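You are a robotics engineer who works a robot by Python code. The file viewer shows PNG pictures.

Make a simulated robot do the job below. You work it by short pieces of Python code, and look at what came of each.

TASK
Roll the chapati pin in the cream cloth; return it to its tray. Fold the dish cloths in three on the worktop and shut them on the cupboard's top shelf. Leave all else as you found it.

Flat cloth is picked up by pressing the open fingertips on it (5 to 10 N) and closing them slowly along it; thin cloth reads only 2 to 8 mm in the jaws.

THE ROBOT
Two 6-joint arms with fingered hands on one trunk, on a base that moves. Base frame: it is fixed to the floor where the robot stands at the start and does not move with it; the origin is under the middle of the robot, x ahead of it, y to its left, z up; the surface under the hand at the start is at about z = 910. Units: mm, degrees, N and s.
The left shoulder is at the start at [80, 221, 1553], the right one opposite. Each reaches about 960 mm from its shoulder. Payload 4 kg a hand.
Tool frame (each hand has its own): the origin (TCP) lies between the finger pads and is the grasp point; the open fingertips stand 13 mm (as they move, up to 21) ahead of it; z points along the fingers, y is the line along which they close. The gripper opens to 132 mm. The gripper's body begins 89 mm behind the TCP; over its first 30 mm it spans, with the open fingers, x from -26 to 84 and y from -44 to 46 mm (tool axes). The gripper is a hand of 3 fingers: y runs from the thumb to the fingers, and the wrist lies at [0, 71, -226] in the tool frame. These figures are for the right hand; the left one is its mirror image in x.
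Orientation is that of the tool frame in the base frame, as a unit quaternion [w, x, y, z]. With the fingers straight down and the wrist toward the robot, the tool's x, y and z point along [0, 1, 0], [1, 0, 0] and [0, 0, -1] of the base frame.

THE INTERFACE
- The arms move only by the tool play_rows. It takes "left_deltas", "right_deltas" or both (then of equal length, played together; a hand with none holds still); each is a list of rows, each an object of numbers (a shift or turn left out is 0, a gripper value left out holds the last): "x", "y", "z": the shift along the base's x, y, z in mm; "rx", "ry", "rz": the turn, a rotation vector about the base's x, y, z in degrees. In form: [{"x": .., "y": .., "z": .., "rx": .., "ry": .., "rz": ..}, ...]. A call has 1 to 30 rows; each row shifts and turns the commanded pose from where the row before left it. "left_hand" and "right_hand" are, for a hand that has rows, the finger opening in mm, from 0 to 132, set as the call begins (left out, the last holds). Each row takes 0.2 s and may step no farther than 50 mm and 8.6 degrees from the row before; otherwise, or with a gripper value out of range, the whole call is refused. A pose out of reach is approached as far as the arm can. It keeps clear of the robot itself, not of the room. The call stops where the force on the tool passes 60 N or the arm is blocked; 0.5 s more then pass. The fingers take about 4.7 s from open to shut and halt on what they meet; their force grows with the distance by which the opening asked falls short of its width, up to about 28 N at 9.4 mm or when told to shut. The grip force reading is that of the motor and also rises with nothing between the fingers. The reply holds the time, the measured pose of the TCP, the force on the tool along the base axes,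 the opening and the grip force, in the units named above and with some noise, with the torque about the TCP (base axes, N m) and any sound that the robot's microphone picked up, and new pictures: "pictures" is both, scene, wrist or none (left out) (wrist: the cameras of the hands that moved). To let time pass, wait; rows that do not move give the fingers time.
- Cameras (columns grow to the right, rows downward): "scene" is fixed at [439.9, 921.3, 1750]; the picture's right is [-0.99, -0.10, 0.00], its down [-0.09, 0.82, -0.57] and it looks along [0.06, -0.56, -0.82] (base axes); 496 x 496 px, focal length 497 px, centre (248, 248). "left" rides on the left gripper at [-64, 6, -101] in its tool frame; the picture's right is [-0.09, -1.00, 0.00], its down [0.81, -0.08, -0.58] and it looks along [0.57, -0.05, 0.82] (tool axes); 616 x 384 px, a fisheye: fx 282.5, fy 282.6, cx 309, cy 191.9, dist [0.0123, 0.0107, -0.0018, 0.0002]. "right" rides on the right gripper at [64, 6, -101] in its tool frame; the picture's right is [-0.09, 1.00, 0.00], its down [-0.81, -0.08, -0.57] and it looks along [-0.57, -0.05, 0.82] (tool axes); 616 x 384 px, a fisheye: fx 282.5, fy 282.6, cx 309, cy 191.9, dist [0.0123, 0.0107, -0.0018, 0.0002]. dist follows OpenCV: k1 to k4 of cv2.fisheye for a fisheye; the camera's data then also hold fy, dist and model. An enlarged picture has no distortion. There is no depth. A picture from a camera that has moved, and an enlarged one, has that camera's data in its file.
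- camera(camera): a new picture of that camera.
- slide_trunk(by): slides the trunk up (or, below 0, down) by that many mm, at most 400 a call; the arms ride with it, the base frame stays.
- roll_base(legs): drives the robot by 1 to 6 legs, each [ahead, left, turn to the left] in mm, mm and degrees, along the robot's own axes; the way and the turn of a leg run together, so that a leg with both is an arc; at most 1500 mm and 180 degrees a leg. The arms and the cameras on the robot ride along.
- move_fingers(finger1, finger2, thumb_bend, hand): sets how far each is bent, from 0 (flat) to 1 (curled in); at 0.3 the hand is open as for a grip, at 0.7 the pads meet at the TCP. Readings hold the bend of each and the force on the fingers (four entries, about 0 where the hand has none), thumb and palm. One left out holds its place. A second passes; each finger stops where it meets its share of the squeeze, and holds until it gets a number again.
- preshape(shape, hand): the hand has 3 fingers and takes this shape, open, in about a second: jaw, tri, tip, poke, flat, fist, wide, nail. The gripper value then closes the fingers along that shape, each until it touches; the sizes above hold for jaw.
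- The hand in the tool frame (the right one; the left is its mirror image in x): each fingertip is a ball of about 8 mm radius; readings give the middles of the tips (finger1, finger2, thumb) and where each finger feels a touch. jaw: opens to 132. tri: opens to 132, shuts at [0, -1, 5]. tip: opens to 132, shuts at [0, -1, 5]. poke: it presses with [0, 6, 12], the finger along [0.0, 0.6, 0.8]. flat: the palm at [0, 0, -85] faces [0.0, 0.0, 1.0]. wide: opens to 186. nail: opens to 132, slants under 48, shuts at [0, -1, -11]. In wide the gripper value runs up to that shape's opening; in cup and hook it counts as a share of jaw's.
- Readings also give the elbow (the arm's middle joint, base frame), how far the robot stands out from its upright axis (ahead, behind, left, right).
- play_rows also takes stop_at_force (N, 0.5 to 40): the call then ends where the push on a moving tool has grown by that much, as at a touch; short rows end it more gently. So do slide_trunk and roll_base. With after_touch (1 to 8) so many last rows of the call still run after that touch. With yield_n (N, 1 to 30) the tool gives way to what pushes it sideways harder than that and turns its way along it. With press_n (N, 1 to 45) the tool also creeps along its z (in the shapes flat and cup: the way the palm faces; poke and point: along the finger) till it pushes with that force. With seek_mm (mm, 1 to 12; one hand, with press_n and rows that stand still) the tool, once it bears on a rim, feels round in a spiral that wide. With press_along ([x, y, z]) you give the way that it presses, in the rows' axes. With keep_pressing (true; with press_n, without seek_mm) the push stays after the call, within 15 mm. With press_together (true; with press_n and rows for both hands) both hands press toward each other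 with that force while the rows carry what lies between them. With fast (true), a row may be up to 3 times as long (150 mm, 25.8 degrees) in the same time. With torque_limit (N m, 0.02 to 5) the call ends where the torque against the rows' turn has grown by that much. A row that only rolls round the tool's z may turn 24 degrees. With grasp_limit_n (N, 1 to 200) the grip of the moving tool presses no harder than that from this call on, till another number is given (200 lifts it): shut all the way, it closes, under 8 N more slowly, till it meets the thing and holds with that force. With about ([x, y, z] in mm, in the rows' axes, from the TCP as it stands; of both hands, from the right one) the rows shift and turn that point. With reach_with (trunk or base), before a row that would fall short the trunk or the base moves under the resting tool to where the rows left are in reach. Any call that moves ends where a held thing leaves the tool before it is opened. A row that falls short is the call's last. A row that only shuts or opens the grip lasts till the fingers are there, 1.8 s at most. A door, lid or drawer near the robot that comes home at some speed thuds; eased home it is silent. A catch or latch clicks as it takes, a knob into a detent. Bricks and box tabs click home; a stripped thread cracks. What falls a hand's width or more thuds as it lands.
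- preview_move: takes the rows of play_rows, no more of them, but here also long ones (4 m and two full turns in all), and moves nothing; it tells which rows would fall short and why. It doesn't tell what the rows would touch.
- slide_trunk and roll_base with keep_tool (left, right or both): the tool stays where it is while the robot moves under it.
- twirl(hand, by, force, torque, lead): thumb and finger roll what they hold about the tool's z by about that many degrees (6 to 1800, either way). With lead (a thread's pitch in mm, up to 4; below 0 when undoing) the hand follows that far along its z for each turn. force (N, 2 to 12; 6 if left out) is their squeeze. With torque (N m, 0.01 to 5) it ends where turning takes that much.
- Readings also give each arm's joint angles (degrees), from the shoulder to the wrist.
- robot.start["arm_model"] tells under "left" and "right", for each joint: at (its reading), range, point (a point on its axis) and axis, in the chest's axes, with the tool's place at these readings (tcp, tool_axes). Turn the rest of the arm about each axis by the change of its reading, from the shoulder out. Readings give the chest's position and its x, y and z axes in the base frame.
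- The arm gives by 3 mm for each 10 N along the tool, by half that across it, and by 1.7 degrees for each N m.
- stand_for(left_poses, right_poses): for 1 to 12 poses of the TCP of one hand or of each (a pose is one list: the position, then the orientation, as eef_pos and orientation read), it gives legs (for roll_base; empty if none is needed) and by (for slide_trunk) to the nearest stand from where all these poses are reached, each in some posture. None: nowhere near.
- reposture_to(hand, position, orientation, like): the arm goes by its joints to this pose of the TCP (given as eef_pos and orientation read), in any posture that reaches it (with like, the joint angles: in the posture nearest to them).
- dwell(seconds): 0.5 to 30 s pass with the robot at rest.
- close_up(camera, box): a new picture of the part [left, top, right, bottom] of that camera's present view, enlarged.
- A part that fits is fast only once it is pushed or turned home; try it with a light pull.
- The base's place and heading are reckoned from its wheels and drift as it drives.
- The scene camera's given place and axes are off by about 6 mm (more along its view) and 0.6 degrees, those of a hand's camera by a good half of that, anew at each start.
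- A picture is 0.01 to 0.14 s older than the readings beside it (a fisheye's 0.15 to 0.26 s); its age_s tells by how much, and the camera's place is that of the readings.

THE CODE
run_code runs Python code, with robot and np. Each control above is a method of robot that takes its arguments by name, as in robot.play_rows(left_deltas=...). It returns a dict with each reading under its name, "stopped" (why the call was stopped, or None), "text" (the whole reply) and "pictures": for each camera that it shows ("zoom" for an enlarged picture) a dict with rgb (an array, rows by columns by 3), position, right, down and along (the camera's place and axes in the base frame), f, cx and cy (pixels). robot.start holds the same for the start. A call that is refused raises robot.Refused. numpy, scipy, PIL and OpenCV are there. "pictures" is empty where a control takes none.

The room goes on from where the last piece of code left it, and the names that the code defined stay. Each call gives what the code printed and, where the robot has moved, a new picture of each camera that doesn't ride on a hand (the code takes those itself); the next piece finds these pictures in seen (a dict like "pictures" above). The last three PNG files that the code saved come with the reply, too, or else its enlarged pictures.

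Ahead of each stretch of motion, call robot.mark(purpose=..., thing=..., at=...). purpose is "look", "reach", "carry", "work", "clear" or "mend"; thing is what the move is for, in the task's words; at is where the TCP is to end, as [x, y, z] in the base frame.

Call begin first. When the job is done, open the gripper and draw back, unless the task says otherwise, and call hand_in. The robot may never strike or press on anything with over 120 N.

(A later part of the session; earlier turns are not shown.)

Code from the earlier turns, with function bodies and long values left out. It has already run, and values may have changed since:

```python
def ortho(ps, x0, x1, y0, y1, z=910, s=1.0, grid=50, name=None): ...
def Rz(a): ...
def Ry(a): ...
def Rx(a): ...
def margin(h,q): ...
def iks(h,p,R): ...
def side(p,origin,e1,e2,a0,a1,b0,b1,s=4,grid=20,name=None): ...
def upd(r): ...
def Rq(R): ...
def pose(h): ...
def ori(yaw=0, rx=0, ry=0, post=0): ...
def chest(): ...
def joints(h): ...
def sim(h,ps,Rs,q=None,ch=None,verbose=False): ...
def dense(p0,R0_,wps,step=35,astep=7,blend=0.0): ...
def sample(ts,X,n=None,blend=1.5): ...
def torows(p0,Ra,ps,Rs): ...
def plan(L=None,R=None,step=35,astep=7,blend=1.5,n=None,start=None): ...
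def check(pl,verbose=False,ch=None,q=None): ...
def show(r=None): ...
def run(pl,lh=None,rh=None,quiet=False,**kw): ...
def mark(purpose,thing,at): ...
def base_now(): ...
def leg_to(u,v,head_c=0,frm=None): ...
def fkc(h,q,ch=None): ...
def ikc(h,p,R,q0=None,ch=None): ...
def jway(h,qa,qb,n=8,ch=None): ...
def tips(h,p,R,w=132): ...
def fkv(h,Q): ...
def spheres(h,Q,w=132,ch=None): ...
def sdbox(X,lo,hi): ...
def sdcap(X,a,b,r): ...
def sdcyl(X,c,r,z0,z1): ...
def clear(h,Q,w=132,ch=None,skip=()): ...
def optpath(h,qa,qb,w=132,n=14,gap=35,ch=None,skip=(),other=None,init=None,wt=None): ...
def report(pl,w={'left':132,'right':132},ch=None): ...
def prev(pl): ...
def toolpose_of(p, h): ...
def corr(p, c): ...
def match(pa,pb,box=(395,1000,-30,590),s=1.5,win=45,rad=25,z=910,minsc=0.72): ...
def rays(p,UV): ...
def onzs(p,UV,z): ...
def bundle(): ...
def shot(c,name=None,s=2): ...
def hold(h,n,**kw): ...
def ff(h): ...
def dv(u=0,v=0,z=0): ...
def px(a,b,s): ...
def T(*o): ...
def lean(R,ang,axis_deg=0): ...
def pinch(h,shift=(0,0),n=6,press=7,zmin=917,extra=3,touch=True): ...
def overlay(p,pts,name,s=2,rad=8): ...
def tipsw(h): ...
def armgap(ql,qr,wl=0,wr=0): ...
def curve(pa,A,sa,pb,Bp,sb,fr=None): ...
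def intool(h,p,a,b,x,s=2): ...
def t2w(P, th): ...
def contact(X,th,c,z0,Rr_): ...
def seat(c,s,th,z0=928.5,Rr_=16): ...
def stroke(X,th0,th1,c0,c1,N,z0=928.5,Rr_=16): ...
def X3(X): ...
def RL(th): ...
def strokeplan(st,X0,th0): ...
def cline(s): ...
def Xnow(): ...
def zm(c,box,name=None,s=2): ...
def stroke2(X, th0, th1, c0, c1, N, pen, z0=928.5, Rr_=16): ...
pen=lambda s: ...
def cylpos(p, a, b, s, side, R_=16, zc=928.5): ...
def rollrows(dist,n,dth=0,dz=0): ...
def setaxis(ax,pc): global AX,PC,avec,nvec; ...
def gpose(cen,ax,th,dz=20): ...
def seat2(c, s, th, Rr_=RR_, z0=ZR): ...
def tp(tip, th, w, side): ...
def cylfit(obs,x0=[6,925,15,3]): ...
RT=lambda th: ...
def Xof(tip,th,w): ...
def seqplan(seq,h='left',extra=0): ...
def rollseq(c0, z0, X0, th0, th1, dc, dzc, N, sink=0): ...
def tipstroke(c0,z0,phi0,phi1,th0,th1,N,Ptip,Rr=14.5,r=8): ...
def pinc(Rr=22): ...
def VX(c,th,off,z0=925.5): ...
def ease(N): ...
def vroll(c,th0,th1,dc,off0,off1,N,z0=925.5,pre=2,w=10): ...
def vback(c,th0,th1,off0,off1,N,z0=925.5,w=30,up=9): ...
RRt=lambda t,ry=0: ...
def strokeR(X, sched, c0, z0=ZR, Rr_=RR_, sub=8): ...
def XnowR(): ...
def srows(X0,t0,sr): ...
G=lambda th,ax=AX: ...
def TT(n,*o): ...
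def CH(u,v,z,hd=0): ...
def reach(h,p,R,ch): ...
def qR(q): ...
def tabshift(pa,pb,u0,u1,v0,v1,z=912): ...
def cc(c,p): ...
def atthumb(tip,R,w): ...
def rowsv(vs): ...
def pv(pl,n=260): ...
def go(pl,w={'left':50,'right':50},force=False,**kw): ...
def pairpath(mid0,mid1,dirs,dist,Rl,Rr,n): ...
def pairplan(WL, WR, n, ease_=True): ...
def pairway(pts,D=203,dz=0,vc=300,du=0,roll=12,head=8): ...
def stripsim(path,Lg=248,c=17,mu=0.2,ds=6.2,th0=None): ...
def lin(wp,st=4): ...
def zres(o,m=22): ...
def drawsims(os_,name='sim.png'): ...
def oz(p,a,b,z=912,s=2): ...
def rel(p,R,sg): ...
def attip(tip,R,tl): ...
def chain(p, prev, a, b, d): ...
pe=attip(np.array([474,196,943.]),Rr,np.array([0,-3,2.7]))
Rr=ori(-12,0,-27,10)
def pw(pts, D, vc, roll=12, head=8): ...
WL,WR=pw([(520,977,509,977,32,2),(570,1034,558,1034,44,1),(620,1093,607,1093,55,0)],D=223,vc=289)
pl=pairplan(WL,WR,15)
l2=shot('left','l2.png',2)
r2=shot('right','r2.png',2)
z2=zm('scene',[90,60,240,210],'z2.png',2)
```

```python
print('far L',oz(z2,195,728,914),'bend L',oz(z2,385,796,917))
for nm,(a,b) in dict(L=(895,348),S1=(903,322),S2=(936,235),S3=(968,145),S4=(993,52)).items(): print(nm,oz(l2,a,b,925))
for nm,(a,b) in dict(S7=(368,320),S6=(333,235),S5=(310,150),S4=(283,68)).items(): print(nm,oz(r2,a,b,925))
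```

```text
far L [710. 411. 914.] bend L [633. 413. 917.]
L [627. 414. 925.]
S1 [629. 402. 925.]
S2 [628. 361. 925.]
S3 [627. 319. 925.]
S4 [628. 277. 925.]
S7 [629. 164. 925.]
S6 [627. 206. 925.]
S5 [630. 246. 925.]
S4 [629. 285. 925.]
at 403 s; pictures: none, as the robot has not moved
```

```python
WL,WR=pw([(648,1072,628,1064,53),(678,1043,660,1034,50),(705,1010,692,1003,47)],D=222,vc=289)
pl=pairplan(WL,WR,12)
mark('work','fold purple dish cloth in three',(698,289,1006))
r=go(pl,w={'left':0,'right':0})
l2=shot('left','l2.png',2); r2=shot('right','r2.png',2)
z2=zm('scene',[90,60,240,210],'z2.png',2)
```

```text
left rows 12 maxerr 0.2 margin [ 93.  58.  31. 157.  23. 157.] qend [-11.   7.  89.   7. -87.  12.] dq 3 minelbow z 1210 minwrist z 1214
right rows 12 maxerr 0.2 margin [ 94.  55.  29. 157.  24. 158.] qend [-10.   5.  90.   7. -87.  11.] dq 3 minelbow z 1210 minwrist z 1208
left {'counter': 82, 'wall': 294, 'wok': 316, 'wokh': 546, 'wokl': 373, 'hob': 391, 'tray': 81}
right {'counter': 75, 'wall': 307, 'wok': 109, 'wokh': 291, 'wokl': 188, 'hob': 193, 'tray': 256}
arm-arm 75 (np.int64(11), np.int64(6), np.int64(6))
left [ 704.6  400.1 1009.7] z [0.73, -0.1, -0.68] y [0.69, 0.12, 0.72] F [ 0.  -1.7 -2.1] w 0.0 gf 27.9 q [-12.   6.  90.   7. -87.  13.]
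right [ 692.2  178.2 1003. ] z [0.72, 0.1, -0.68] y [0.69, -0.11, 0.71] F [ 2.5  2.6 -3.8] w 0.0 gf 27.7 q [-10.   4.  91.   8. -87.  11.]
t 406.6 chest [  97.4  297.3 1586.6] {}
at 407 s; pictures: scene, l2.png, r2.png, z2.png
```

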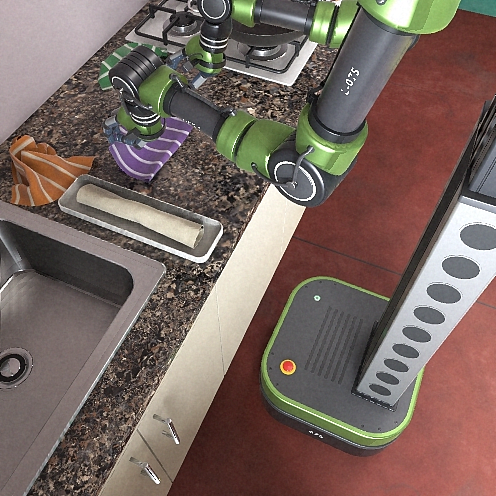

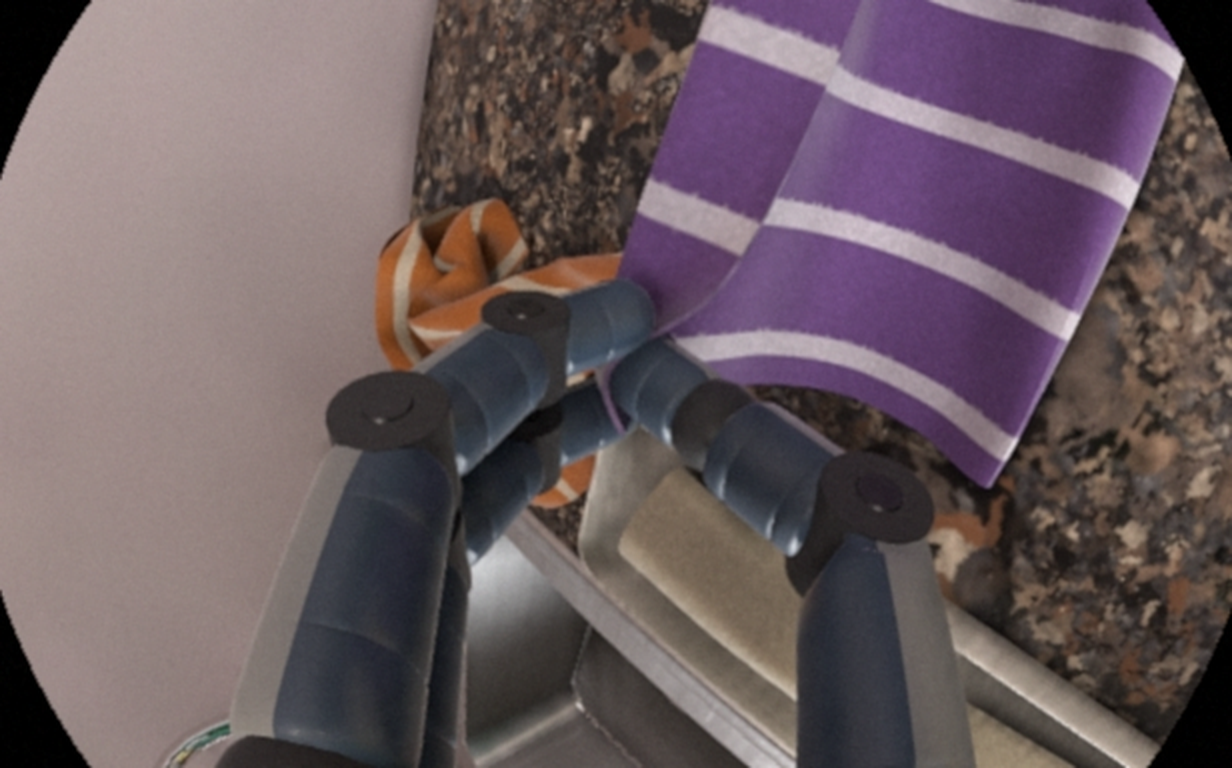

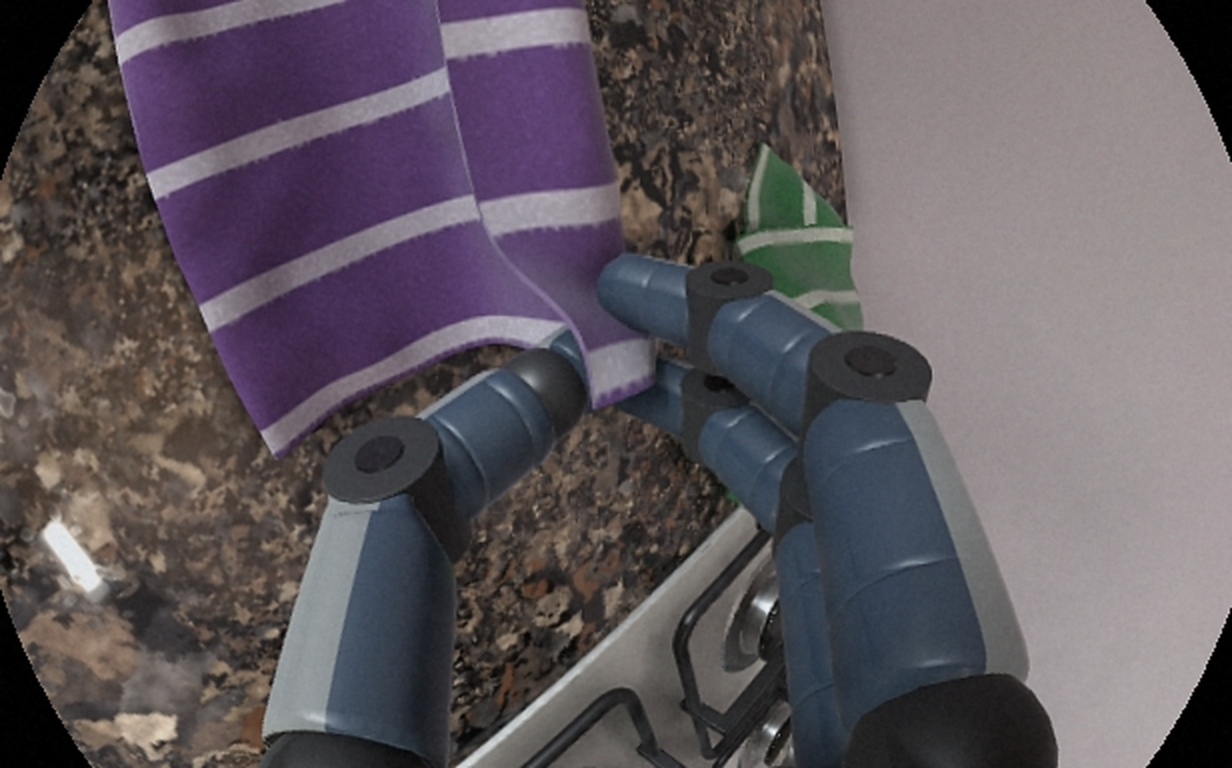

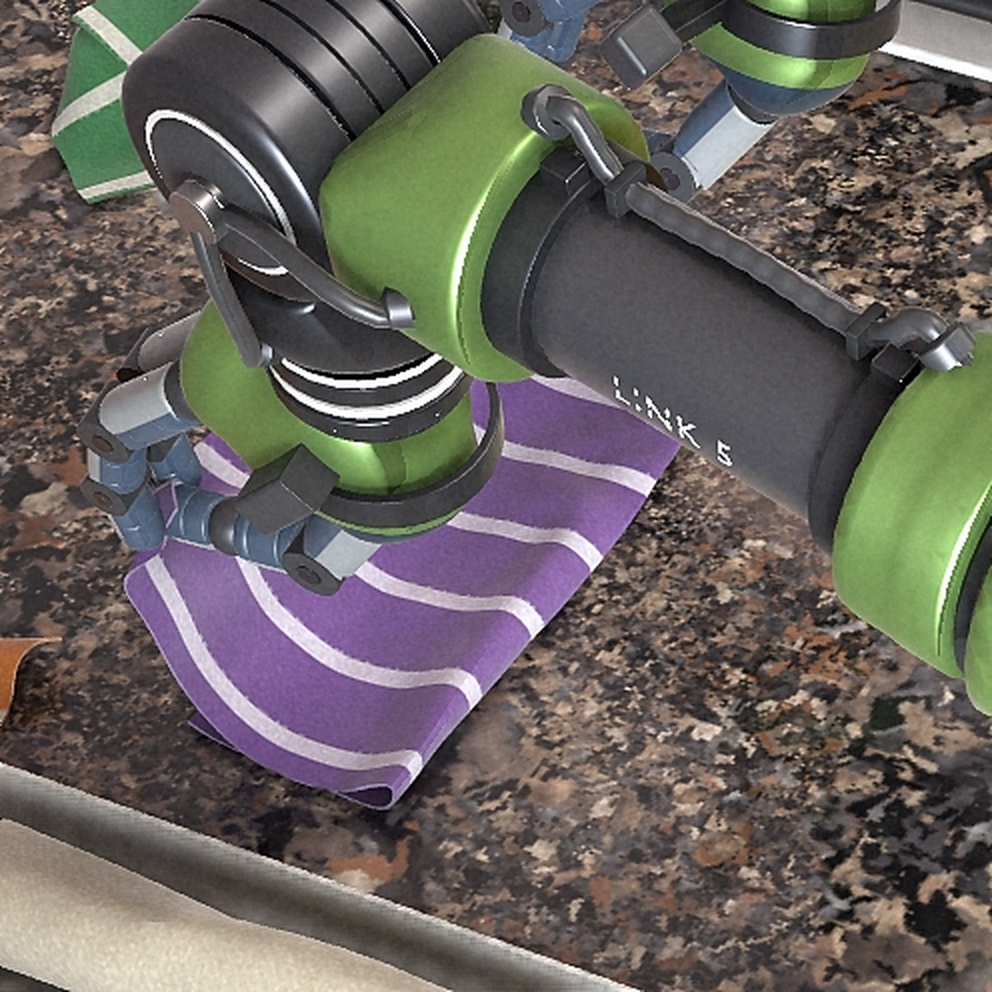

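```python
for nm,(a,b) in dict(L=(990,485),S1=(1010,450),S2=(1074,327),S3=(1133,197),S4=(1181,68)).items(): print(nm,oz(l2,a,b,919))
for nm,(a,b) in dict(S7=(272,450),S6=(207,320),S5=(153,187),S4=(117,52)).items(): print(nm,oz(r2,a,b,919))
print('far L',oz(z2,190,724,914))
WL,WR=pw([(704,992,692,987,45),(680,963,669,961,42),(644,941,634,941,38)],D=220,vc=289)
pl=pairplan(WL,WR,11)
mark('work','fold purple dish cloth in three',(639,289,941))
r=go(pl,w={'left':0,'right':0})
l2=shot('left','l2.png',2); r2=shot('right','r2.png',2)
z2=zm('scene',[100,110,200,210],'z2.png',2)
```

```text
L [626. 416. 919.]
S1 [626. 403. 919.]
S2 [626. 362. 919.]
S3 [625. 323. 919.]
S4 [622. 284. 919.]
S7 [622. 163. 919.]
S6 [623. 206. 919.]
S5 [622. 245. 919.]
S4 [623. 284. 919.]
far L [713. 410. 914.]
left rows 11 maxerr 0.1 margin [ 94.  69.  59. 156.  27. 158.] qend [-13.   3.  84.   8. -88.  14.] dq 1 minelbow z 1215 minwrist z 1161
right rows 11 maxerr 0.1 margin [ 95.  67.  57. 156.  26. 159.] qend [-12.   1.  86.   8. -89.  13.] dq 1 minelbow z 1213 minwrist z 1161
left {'counter': 14, 'wall': 291, 'wok': 310, 'wokh': 539, 'wokl': 370, 'hob': 373, 'tray': 41}
right {'counter': 14, 'wall': 304, 'wok': 104, 'wokh': 289, 'wokl': 188, 'hob': 177, 'tray': 228}
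arm-arm 68 (np.int64(10), np.int64(6), np.int64(6))
left [644.1 399.2 941.1] z [0.61, -0.09, -0.79] y [0.79, 0.1, 0.6] F [ 0.5 -1.4 -1.3] w 0.0 gf 28.3 q [-13.   3.  85.   8. -88.  14.]
right [633.5 179.2 940.4] z [0.61, 0.09, -0.79] y [0.79, -0.1, 0.6] F [ 3.3  3.5 -3.5] w 0.0 gf 28.1 q [-12.   1.  87.   8. -89.  12.]
t 409.6 chest [  96.9  297.4 1586.6] {}
at 410 s; pictures: scene, l2.png, r2.png, z2.png
```

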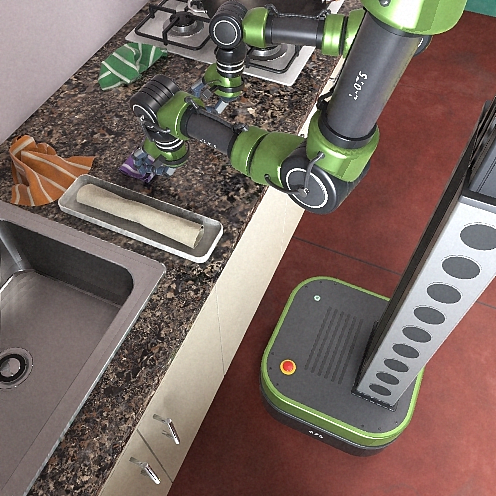

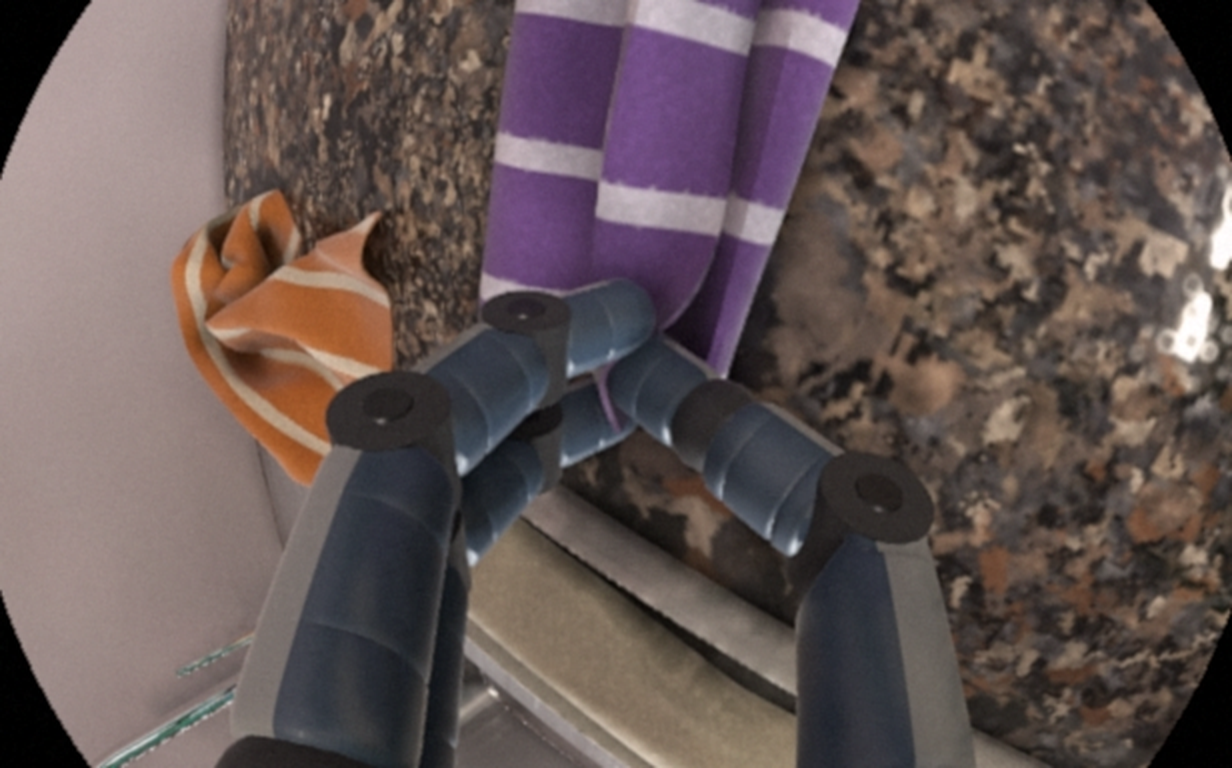

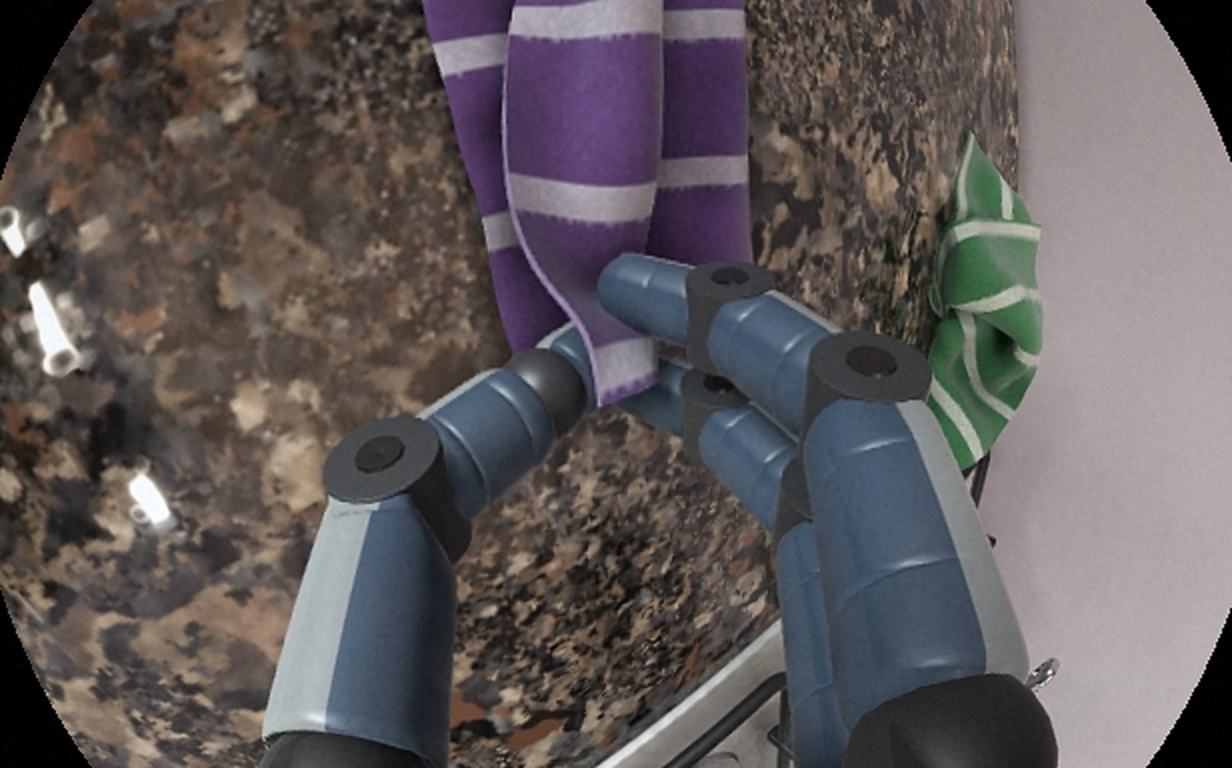

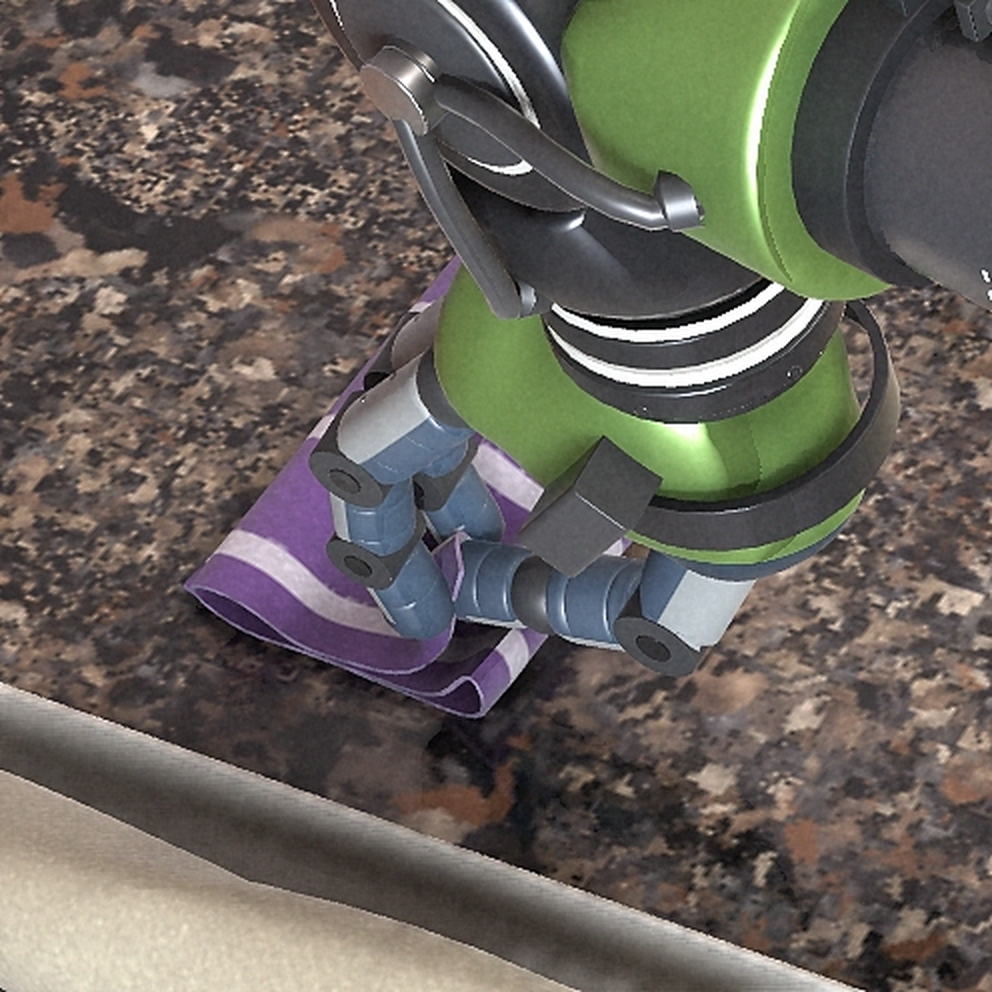

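```python
pL,RL_=pose('left'); pR,RR_=pose('right')
mark('clear','purple dish cloth',(590,289,1005))
def rel(p,R,sg):
    return [(p+[2,0,4],R,2.5),(p+[-1,0,8],R,2.5),(p+[-30,sg*3,12],R,10),(p+[-52,sg*6,62],R,25)]
pl=plan(L=rel(pL,RL_,1),R=rel(pR,RR_,-1))
r=go(pl,w={'left':30,'right':30},lh=30,rh=30)
l1=shot('left','l1.png',2); r1=shot('right','r1.png',2)
z1=zm('scene',[95,80,225,210],'z1.png',2)
```

```text
left rows 11 maxerr 0.2 margin [ 93.  61.  43. 156.  16. 156.] qend [-14.  -5. 104.   8. -99.  16.] dq 5 minelbow z 1210 minwrist z 1162
right rows 11 maxerr 0.2 margin [ 94.  59.  41. 156.  16. 157.] qend [-13.  -7. 106.   8. -99.  15.] dq 5 minelbow z 1210 minwrist z 1162
left {'counter': 5, 'wall': 341, 'wok': 311, 'wokh': 536, 'wokl': 387, 'hob': 374, 'tray': 42}
right {'counter': 5, 'wall': 352, 'wok': 104, 'wokh': 293, 'wokl': 214, 'hob': 177, 'tray': 228}
arm-arm 69 (np.int64(2), np.int64(6), np.int64(6))
left [ 592.1  405.  1003.5] z [0.61, -0.09, -0.79] y [0.8, 0.1, 0.6] F [-0.1 -1.3 -1.8] w 30.8 gf 0.0 q [-14.  -5. 104.   8. -99.  17.]
right [ 581.6  173.2 1002.7] z [0.61, 0.09, -0.79] y [0.79, -0.1, 0.6] F [ 2.8  3.3 -3.8] w 29.8 gf 0.2 q [-12.  -8. 106.   8. -99.  15.]
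t 413.0 chest [  96.6  297.3 1586.6] {}
at 413 s; pictures: scene, l1.png, r1.png, z1.png
```

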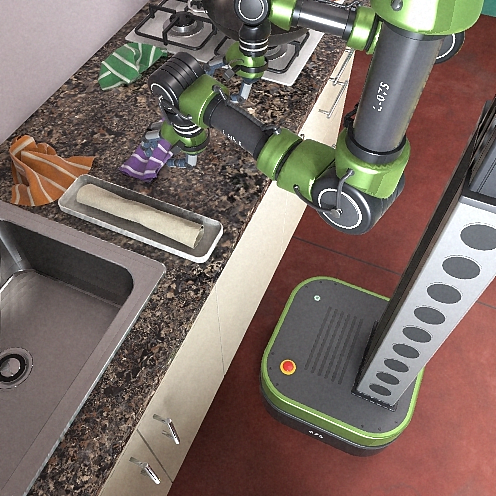

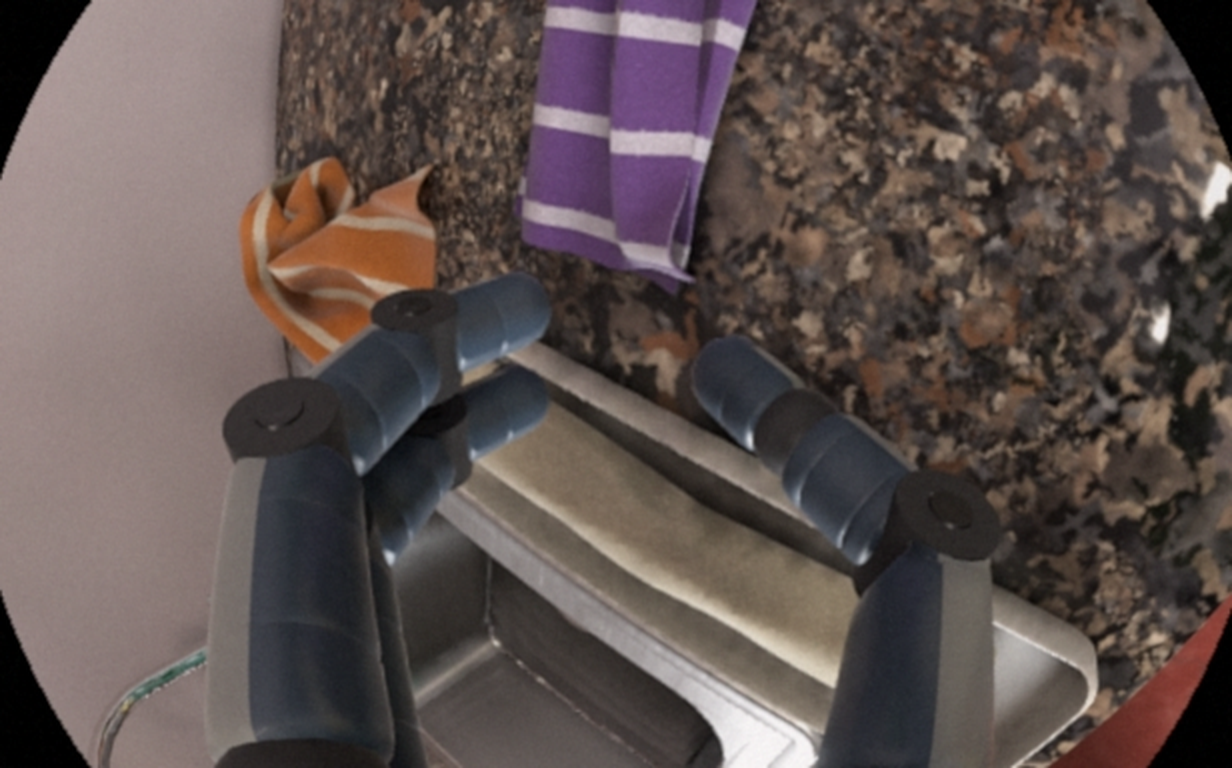

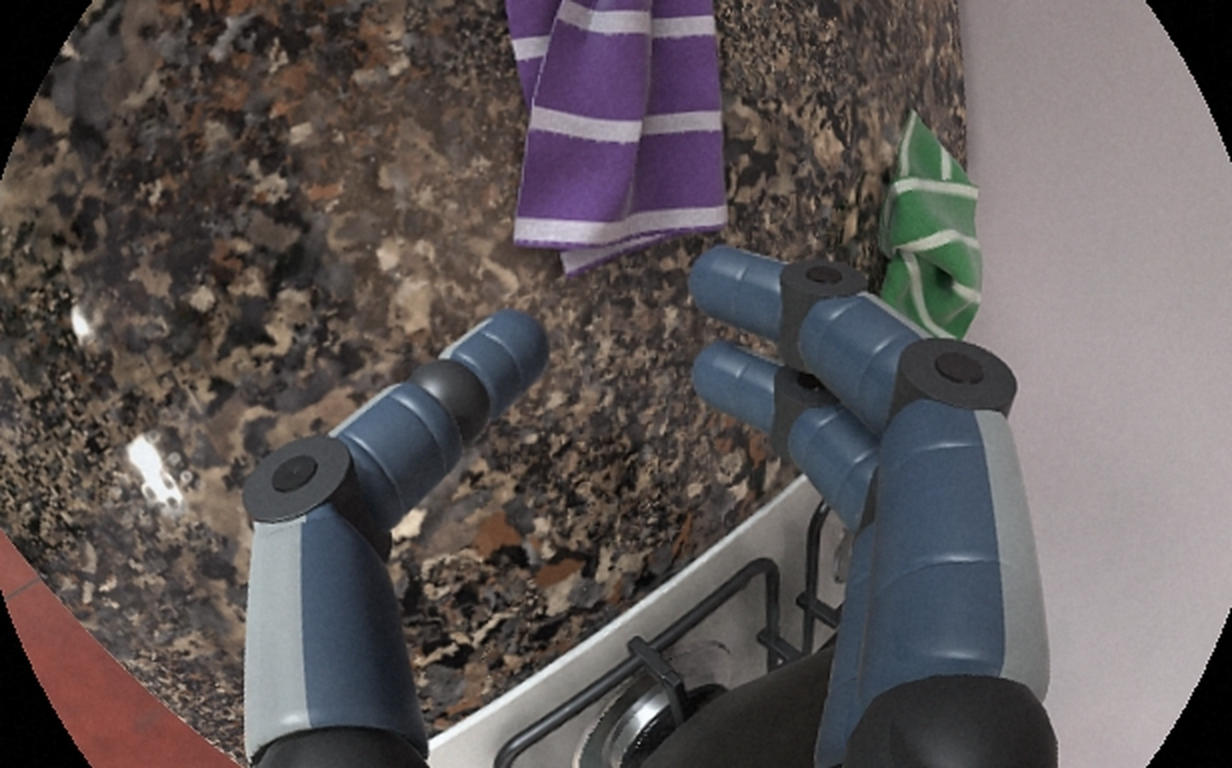

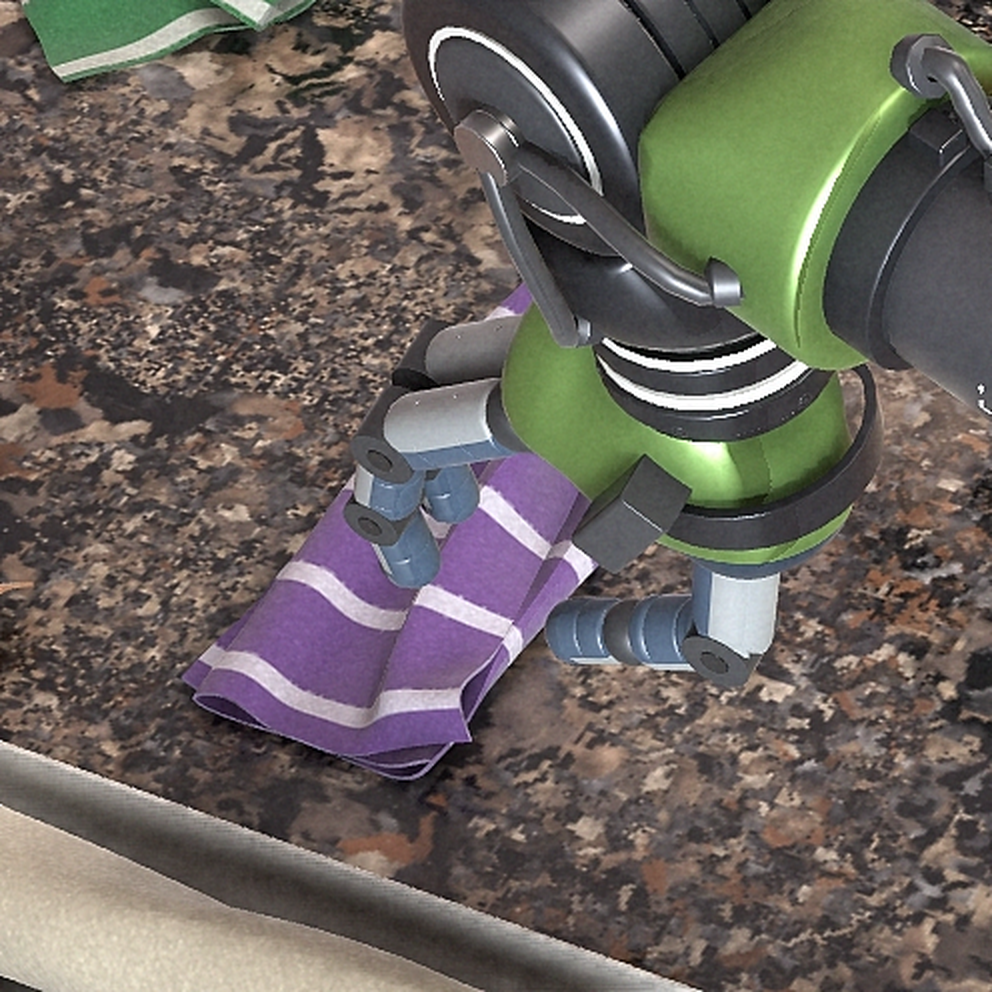

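```python
o1=ortho([l1,r1],570,760,130,450,z=920,s=3,grid=50,name='o1.png')
zo=zm('scene',[0,115,110,225],'zo.png',2)
zol=zm('left',[100,60,240,200],'zol.png',2)
```

```text
at 413 s; pictures: o1.png, zo.png, zol.png
```

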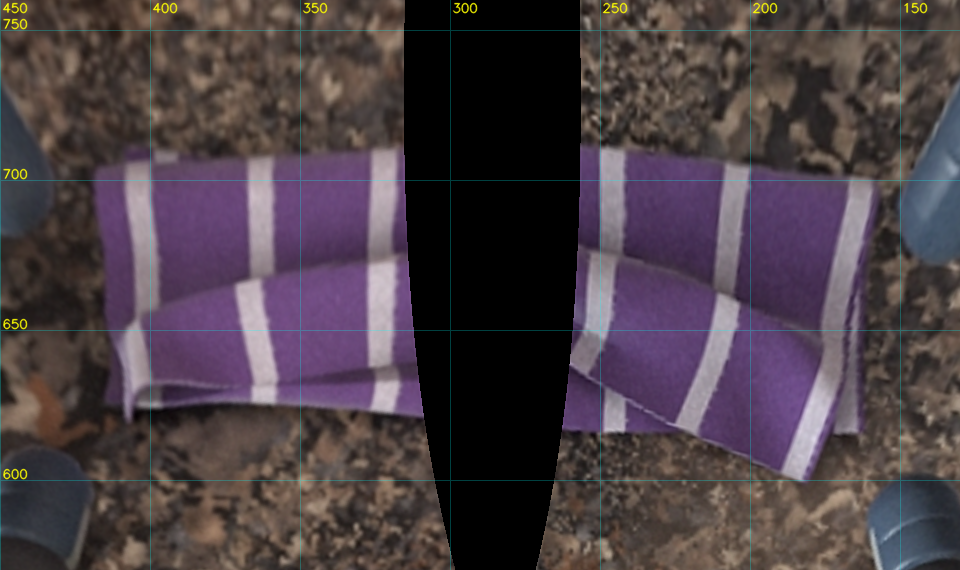

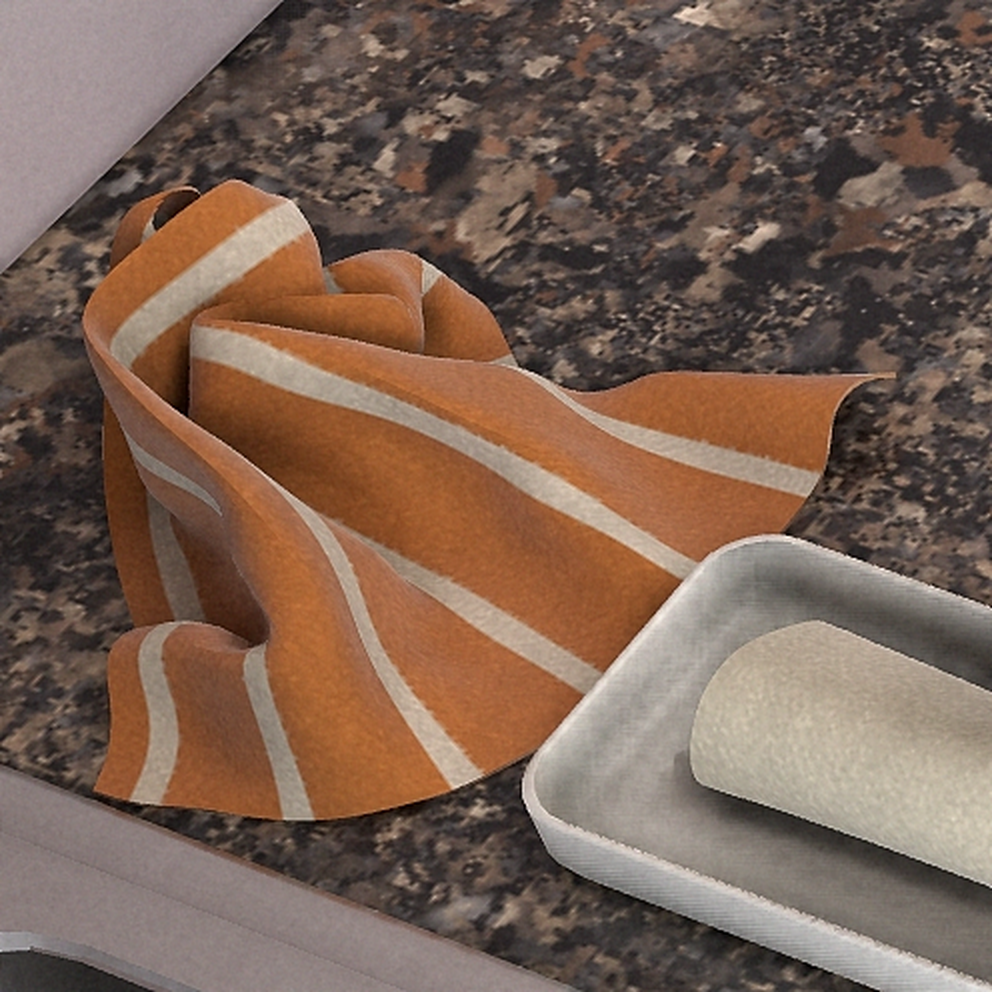

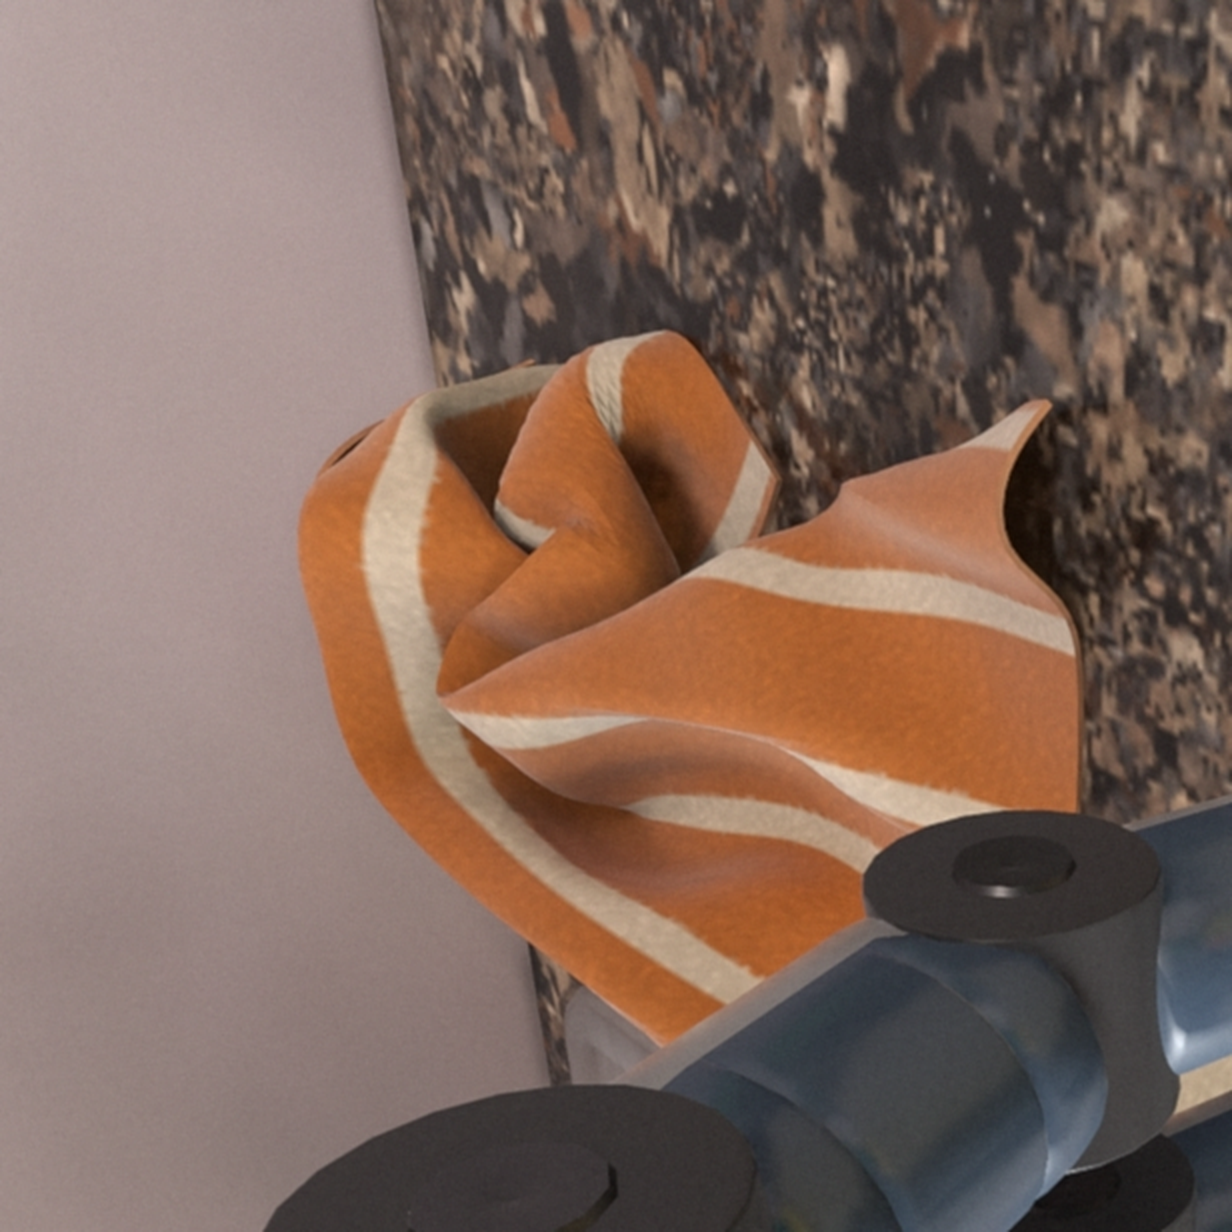

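```python
TT('ridge S2',(z1,418,597,2),(l1,611,142,2))
TT('ridge S3',(z1,484,492,2),(l1,618,24,2))
TT('corner L',(z1,469,741,2),(l1,694,280,2))
TT('A',(zo,895,375,2),(zol,1047,402,2))
TT('S2 edge r',(zo,822,472,2),(zol,1062,618,2))
TT('S2 edge l',(zo,808,497,2),(zol,1075,655,2))
TT('arch',(zo,838,402,2),(zol,1003,490,2))
TT('side kink',(zo,645,374,2),(zol,845,483,2))
TT('peak',(zo,193,322,2),(zol,440,695,2))
print('B',oz(zo,97,793,916))
oo=ortho([zo],740,1000,360,620,z=915,s=3.5,grid=50,name='oo.png')
```

```text
ridge S2 [654.5 366.1 934.2] [0.7 0.7]
ridge S3 [654.  326.5 942.5] [1.2 1.2]
corner L [615.9 404.6 926.8] [0.3 0.3]
A [771.7 398.  920.2] [0.7 0.7]
S2 edge r [771.7 431.8 916.9] [0.7 0.7]
S2 edge l [772.2 438.5 913.9] [0.6 0.6]
arch [778.3 413.1 922.5] [1.4 1.4]
side kink [829.2 424.3 920. ] [0.2 0.2]
peak [906.2 483.2 959.9] [0.7 0.7]
B [868. 591. 916.]
at 413 s; pictures: oo.png
```

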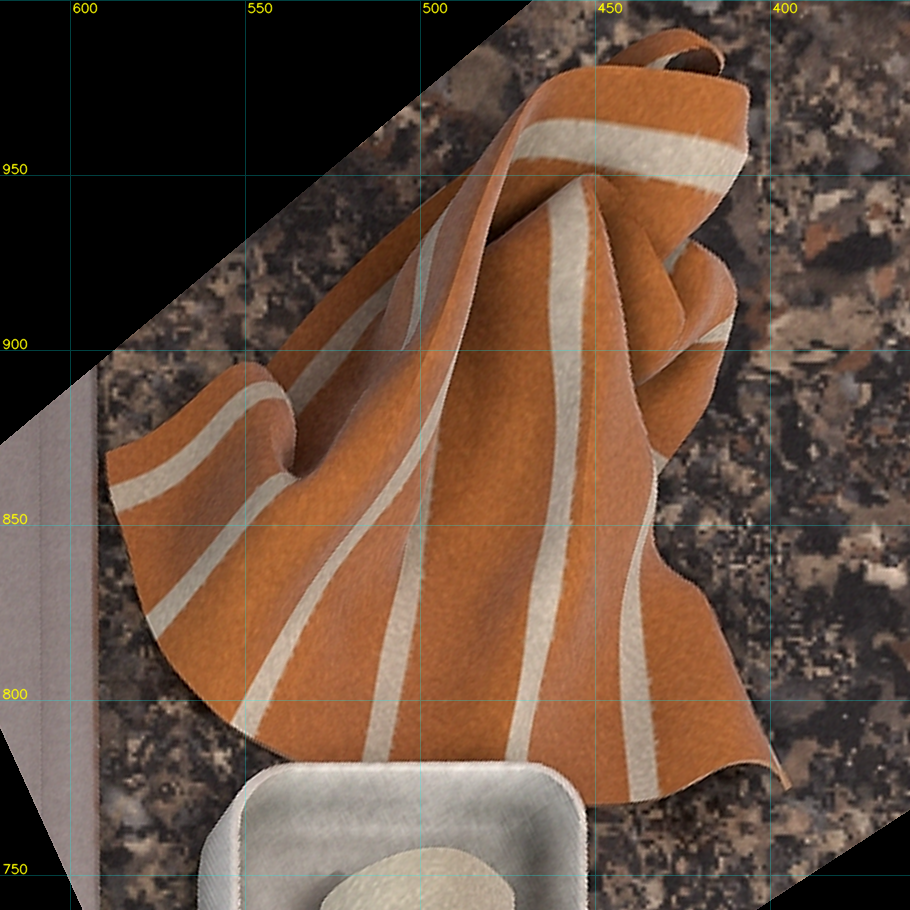

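```python
for h,p,Rs in [('right',(655,290,930),[ori(-90,0,0,0),ori(-90,0,-10,0),ori(90,0,0,0)]),('right',(437,290,930),[ori(-90,0,0,0),ori(-90,0,-10,0),ori(90,0,0,0)]),
               ('left',(800,455,928),[ori(90,0,0,0),ori(90,0,-15,0),ori(90,0,-30,0),ori(70,0,-25,0)]),('left',(625,275,928),[ori(90,0,-15,0),ori(110,0,-15,0),ori(90,0,-30,0)])]:
    for R_ in Rs:
        for dz in (0,-80):
            ch=CH(96.5,297.4,1586.6+dz)
            print(h,p,np.round(R_[:,1],2),np.round(R_[:,2],2),dz,reach(h,np.array(p,float),R_,ch))
```

```text
right (655, 290, 930) [ 0. -1.  0.] [ 0.  0. -1.] 0 [array([-17.,  22.,  58.,  40., -72.,  96.]), array([ -17.,   22.,   58., -140.,   72.,  -84.])]
right (655, 290, 930) [ 0. -1.  0.] [ 0.  0. -1.] -80 [array([-17.,  19.,  75.,  38., -83., 106.]), array([ -17.,   19.,   75., -142.,   83.,  -74.])]
right (655, 290, 930) [ 0. -1.  0.] [ 0.2  0.  -1. ] 0 [array([-18.,  15.,  68.,  39., -65.,  93.]), array([ -18.,   15.,   68., -141.,   65.,  -87.])]
right (655, 290, 930) [ 0. -1.  0.] [ 0.2  0.  -1. ] -80 [array([-18.,  13.,  83.,  36., -76., 102.]), array([ -18.,   13.,   83., -144.,   76.,  -78.])]
right (655, 290, 930) [0. 1. 0.] [ 0.  0. -1.] 0 [array([-31.,  36.,  34., -34., -93., -54.]), array([-31.,  36.,  34., 146.,  93., 126.])]
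right (655, 290, 930) [0. 1. 0.] [ 0.  0. -1.] -80 [array([ -31.,   30.,   59.,  -36., -108.,  -65.]), array([-31.,  30.,  59., 144., 108., 115.])]
right (437, 290, 930) [ 0. -1.  0.] [ 0.  0. -1.] 0 [array([-29., -12.,  98.,  37., -70., 111.]), array([ -29.,  -12.,   98., -143.,   70.,  -69.])]
right (437, 290, 930) [ 0. -1.  0.] [ 0.  0. -1.] -80 [array([-29., -12., 112.,  35., -80., 119.]), array([ -29.,  -12.,  112., -145.,   80.,  -61.])]
right (437, 290, 930) [ 0. -1.  0.] [ 0.2  0.  -1. ] 0 [array([-33., -17., 102.,  33., -59., 109.]), array([ -33.,  -17.,  102., -147.,   59.,  -71.])]
right (437, 290, 930) [ 0. -1.  0.] [ 0.2  0.  -1. ] -80 [array([-33., -17., 116.,  30., -70., 116.]), array([ -33.,  -17.,  116., -150.,   70.,  -64.])]
right (437, 290, 930) [0. 1. 0.] [ 0.  0. -1.] 0 []
right (437, 290, 930) [0. 1. 0.] [ 0.  0. -1.] -80 []
left (800, 455, 928) [0. 1. 0.] [ 0.  0. -1.] 0 []
left (800, 455, 928) [0. 1. 0.] [ 0.  0. -1.] -80 [array([  1.,  52.,  17.,  42., -75.,  76.]), array([   1.,   54.,   14., -138.,   74., -105.])]
left (800, 455, 928) [0. 1. 0.] [ 0.3  0.  -1. ] 0 [array([  1.,  44.,  17.,  49., -58.,  57.]), array([   1.,   44.,   16., -130.,   58., -123.])]
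left (800, 455, 928) [0. 1. 0.] [ 0.3  0.  -1. ] -80 [array([  1.,  32.,  54.,  42., -76.,  77.]), array([   1.,   32.,   53., -138.,   76., -103.])]
left (800, 455, 928) [0. 1. 0.] [ 0.5  0.  -0.9] 0 [array([  1.,  27.,  44.,  52., -55.,  53.]), array([   1.,   27.,   44., -128.,   56., -127.])]
left (800, 455, 928) [0. 1. 0.] [ 0.5  0.  -0.9] -80 [array([  1.,  22.,  66.,  45., -67.,  67.]), array([   1.,   22.,   66., -135.,   67., -113.])]
left (800, 455, 928) [0.3 0.9 0.1] [ 0.4  0.  -0.9] 0 [array([  1.,  36.,  32.,  42., -66.,  44.]), array([   1.,   36.,   31., -138.,   66., -136.])]
left (800, 455, 928) [0.3 0.9 0.1] [ 0.4  0.  -0.9] -80 [array([  1.,  29.,  58.,  38., -81.,  57.]), array([   1.,   29.,   58., -142.,   81., -123.])]
left (625, 275, 928) [0. 1. 0.] [ 0.3  0.  -1. ] 0 [array([-23.,   9.,  75.,  37., -59.,  95.]), array([ -23.,    9.,   75., -143.,   59.,  -85.])]
left (625, 275, 928) [0. 1. 0.] [ 0.3  0.  -1. ] -80 [array([-23.,   7.,  90.,  33., -70., 104.]), array([ -23.,    7.,   90., -147.,   70.,  -76.])]
left (625, 275, 928) [-0.3  0.9 -0.1] [ 0.3  0.  -1. ] 0 [array([-25.,   6.,  78.,  32., -45., 115.]), array([ -25.,    6.,   78., -148.,   45.,  -65.])]
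left (625, 275, 928) [-0.3  0.9 -0.1] [ 0.3  0.  -1. ] -80 [array([-25.,   4.,  93.,  26., -57., 124.]), array([ -25.,    4.,   93., -154.,   57.,  -56.])]
left (625, 275, 928) [0. 1. 0.] [ 0.5  0.  -0.9] 0 [array([-27.,   1.,  80.,  36., -43.,  88.]), array([ -27.,    1.,   80., -144.,   43.,  -92.])]
left (625, 275, 928) [0. 1. 0.] [ 0.5  0.  -0.9] -80 [array([-27.,  -0.,  95.,  30., -55.,  97.]), array([ -27.,   -0.,   95., -150.,   55.,  -83.])]
at 413 s; pictures: none, as the robot has not moved
```

```python
RRp=ori(-84,0,-4,0); RLp=ori(90,0,-22,0)
pl=plan(L=[(np.array([700,440,1015.]),ori(50,0,-32,-4),30),(np.array([808,462,965.]),RLp,25)],
        R=[(np.array([625,235,995.]),ori(-48,0,-20,4),25),(np.array([657,290,962.]),RRp,20)],astep=8)
mark('reach','purple dish cloth (right hand), orange dish cloth (left hand)',(657,290,962))
r=go(pl,w={'left':50,'right':76},lh=50,rh=76)
print(tipsw('left'),tipsw('right'))
l1=shot('left','l1.png',2); r1=shot('right','r1.png',2)
z1=zm('scene',[0,70,220,230],'z1.png',2)
```

```text
left rows 13 maxerr 0.0 margin [ 94.  62.  44. 118.  16. 107.] qend [  2.  31.  46.  46. -65.  65.] dq 8 minelbow z 1210 minwrist z 1174
right rows 13 maxerr 0.1 margin [ 90.  60.  42. 125.  13.  78.] qend [-17.  19.  68.  39. -77.  94.] dq 8 minelbow z 1210 minwrist z 1188
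left {'counter': 36, 'wall': 167, 'wok': 323, 'wokh': 541, 'wokl': 407, 'hob': 398, 'tray': 21}
right {'counter': 37, 'wall': 282, 'wok': 122, 'wokh': 302, 'wokl': 221, 'hob': 201, 'tray': 119}
arm-arm 77 (np.int64(1), np.int64(6), np.int64(6))
left [808.2 462.2 964.3] z [0.37, 0.0, -0.93] y [-0.0, 1.0, 0.0] F [-1.4 -3.3  1. ] w 50.0 gf 0.1 q [  2.  30.  49.  45. -66.  66.]
right [657.1 290.5 962.4] z [0.07, -0.0, -1.0] y [0.11, -0.99, 0.01] F [ 5.2  8.2 -5.2] w 76.7 gf 0.0 q [-17.  18.  70.  39. -78.  94.]
t 416.6 chest [  98.9  298.1 1586.6] {}
[[820.4 494.9 963.6]
 [800.  495.1 954.6]
 [809.7 427.6 960.4]] [[674.2 245.3 957.7]
 [650.2 244.4 956.8]
 [652.3 337.  957.9]]
at 417 s; pictures: scene, l1.png, r1.png, z1.png
```

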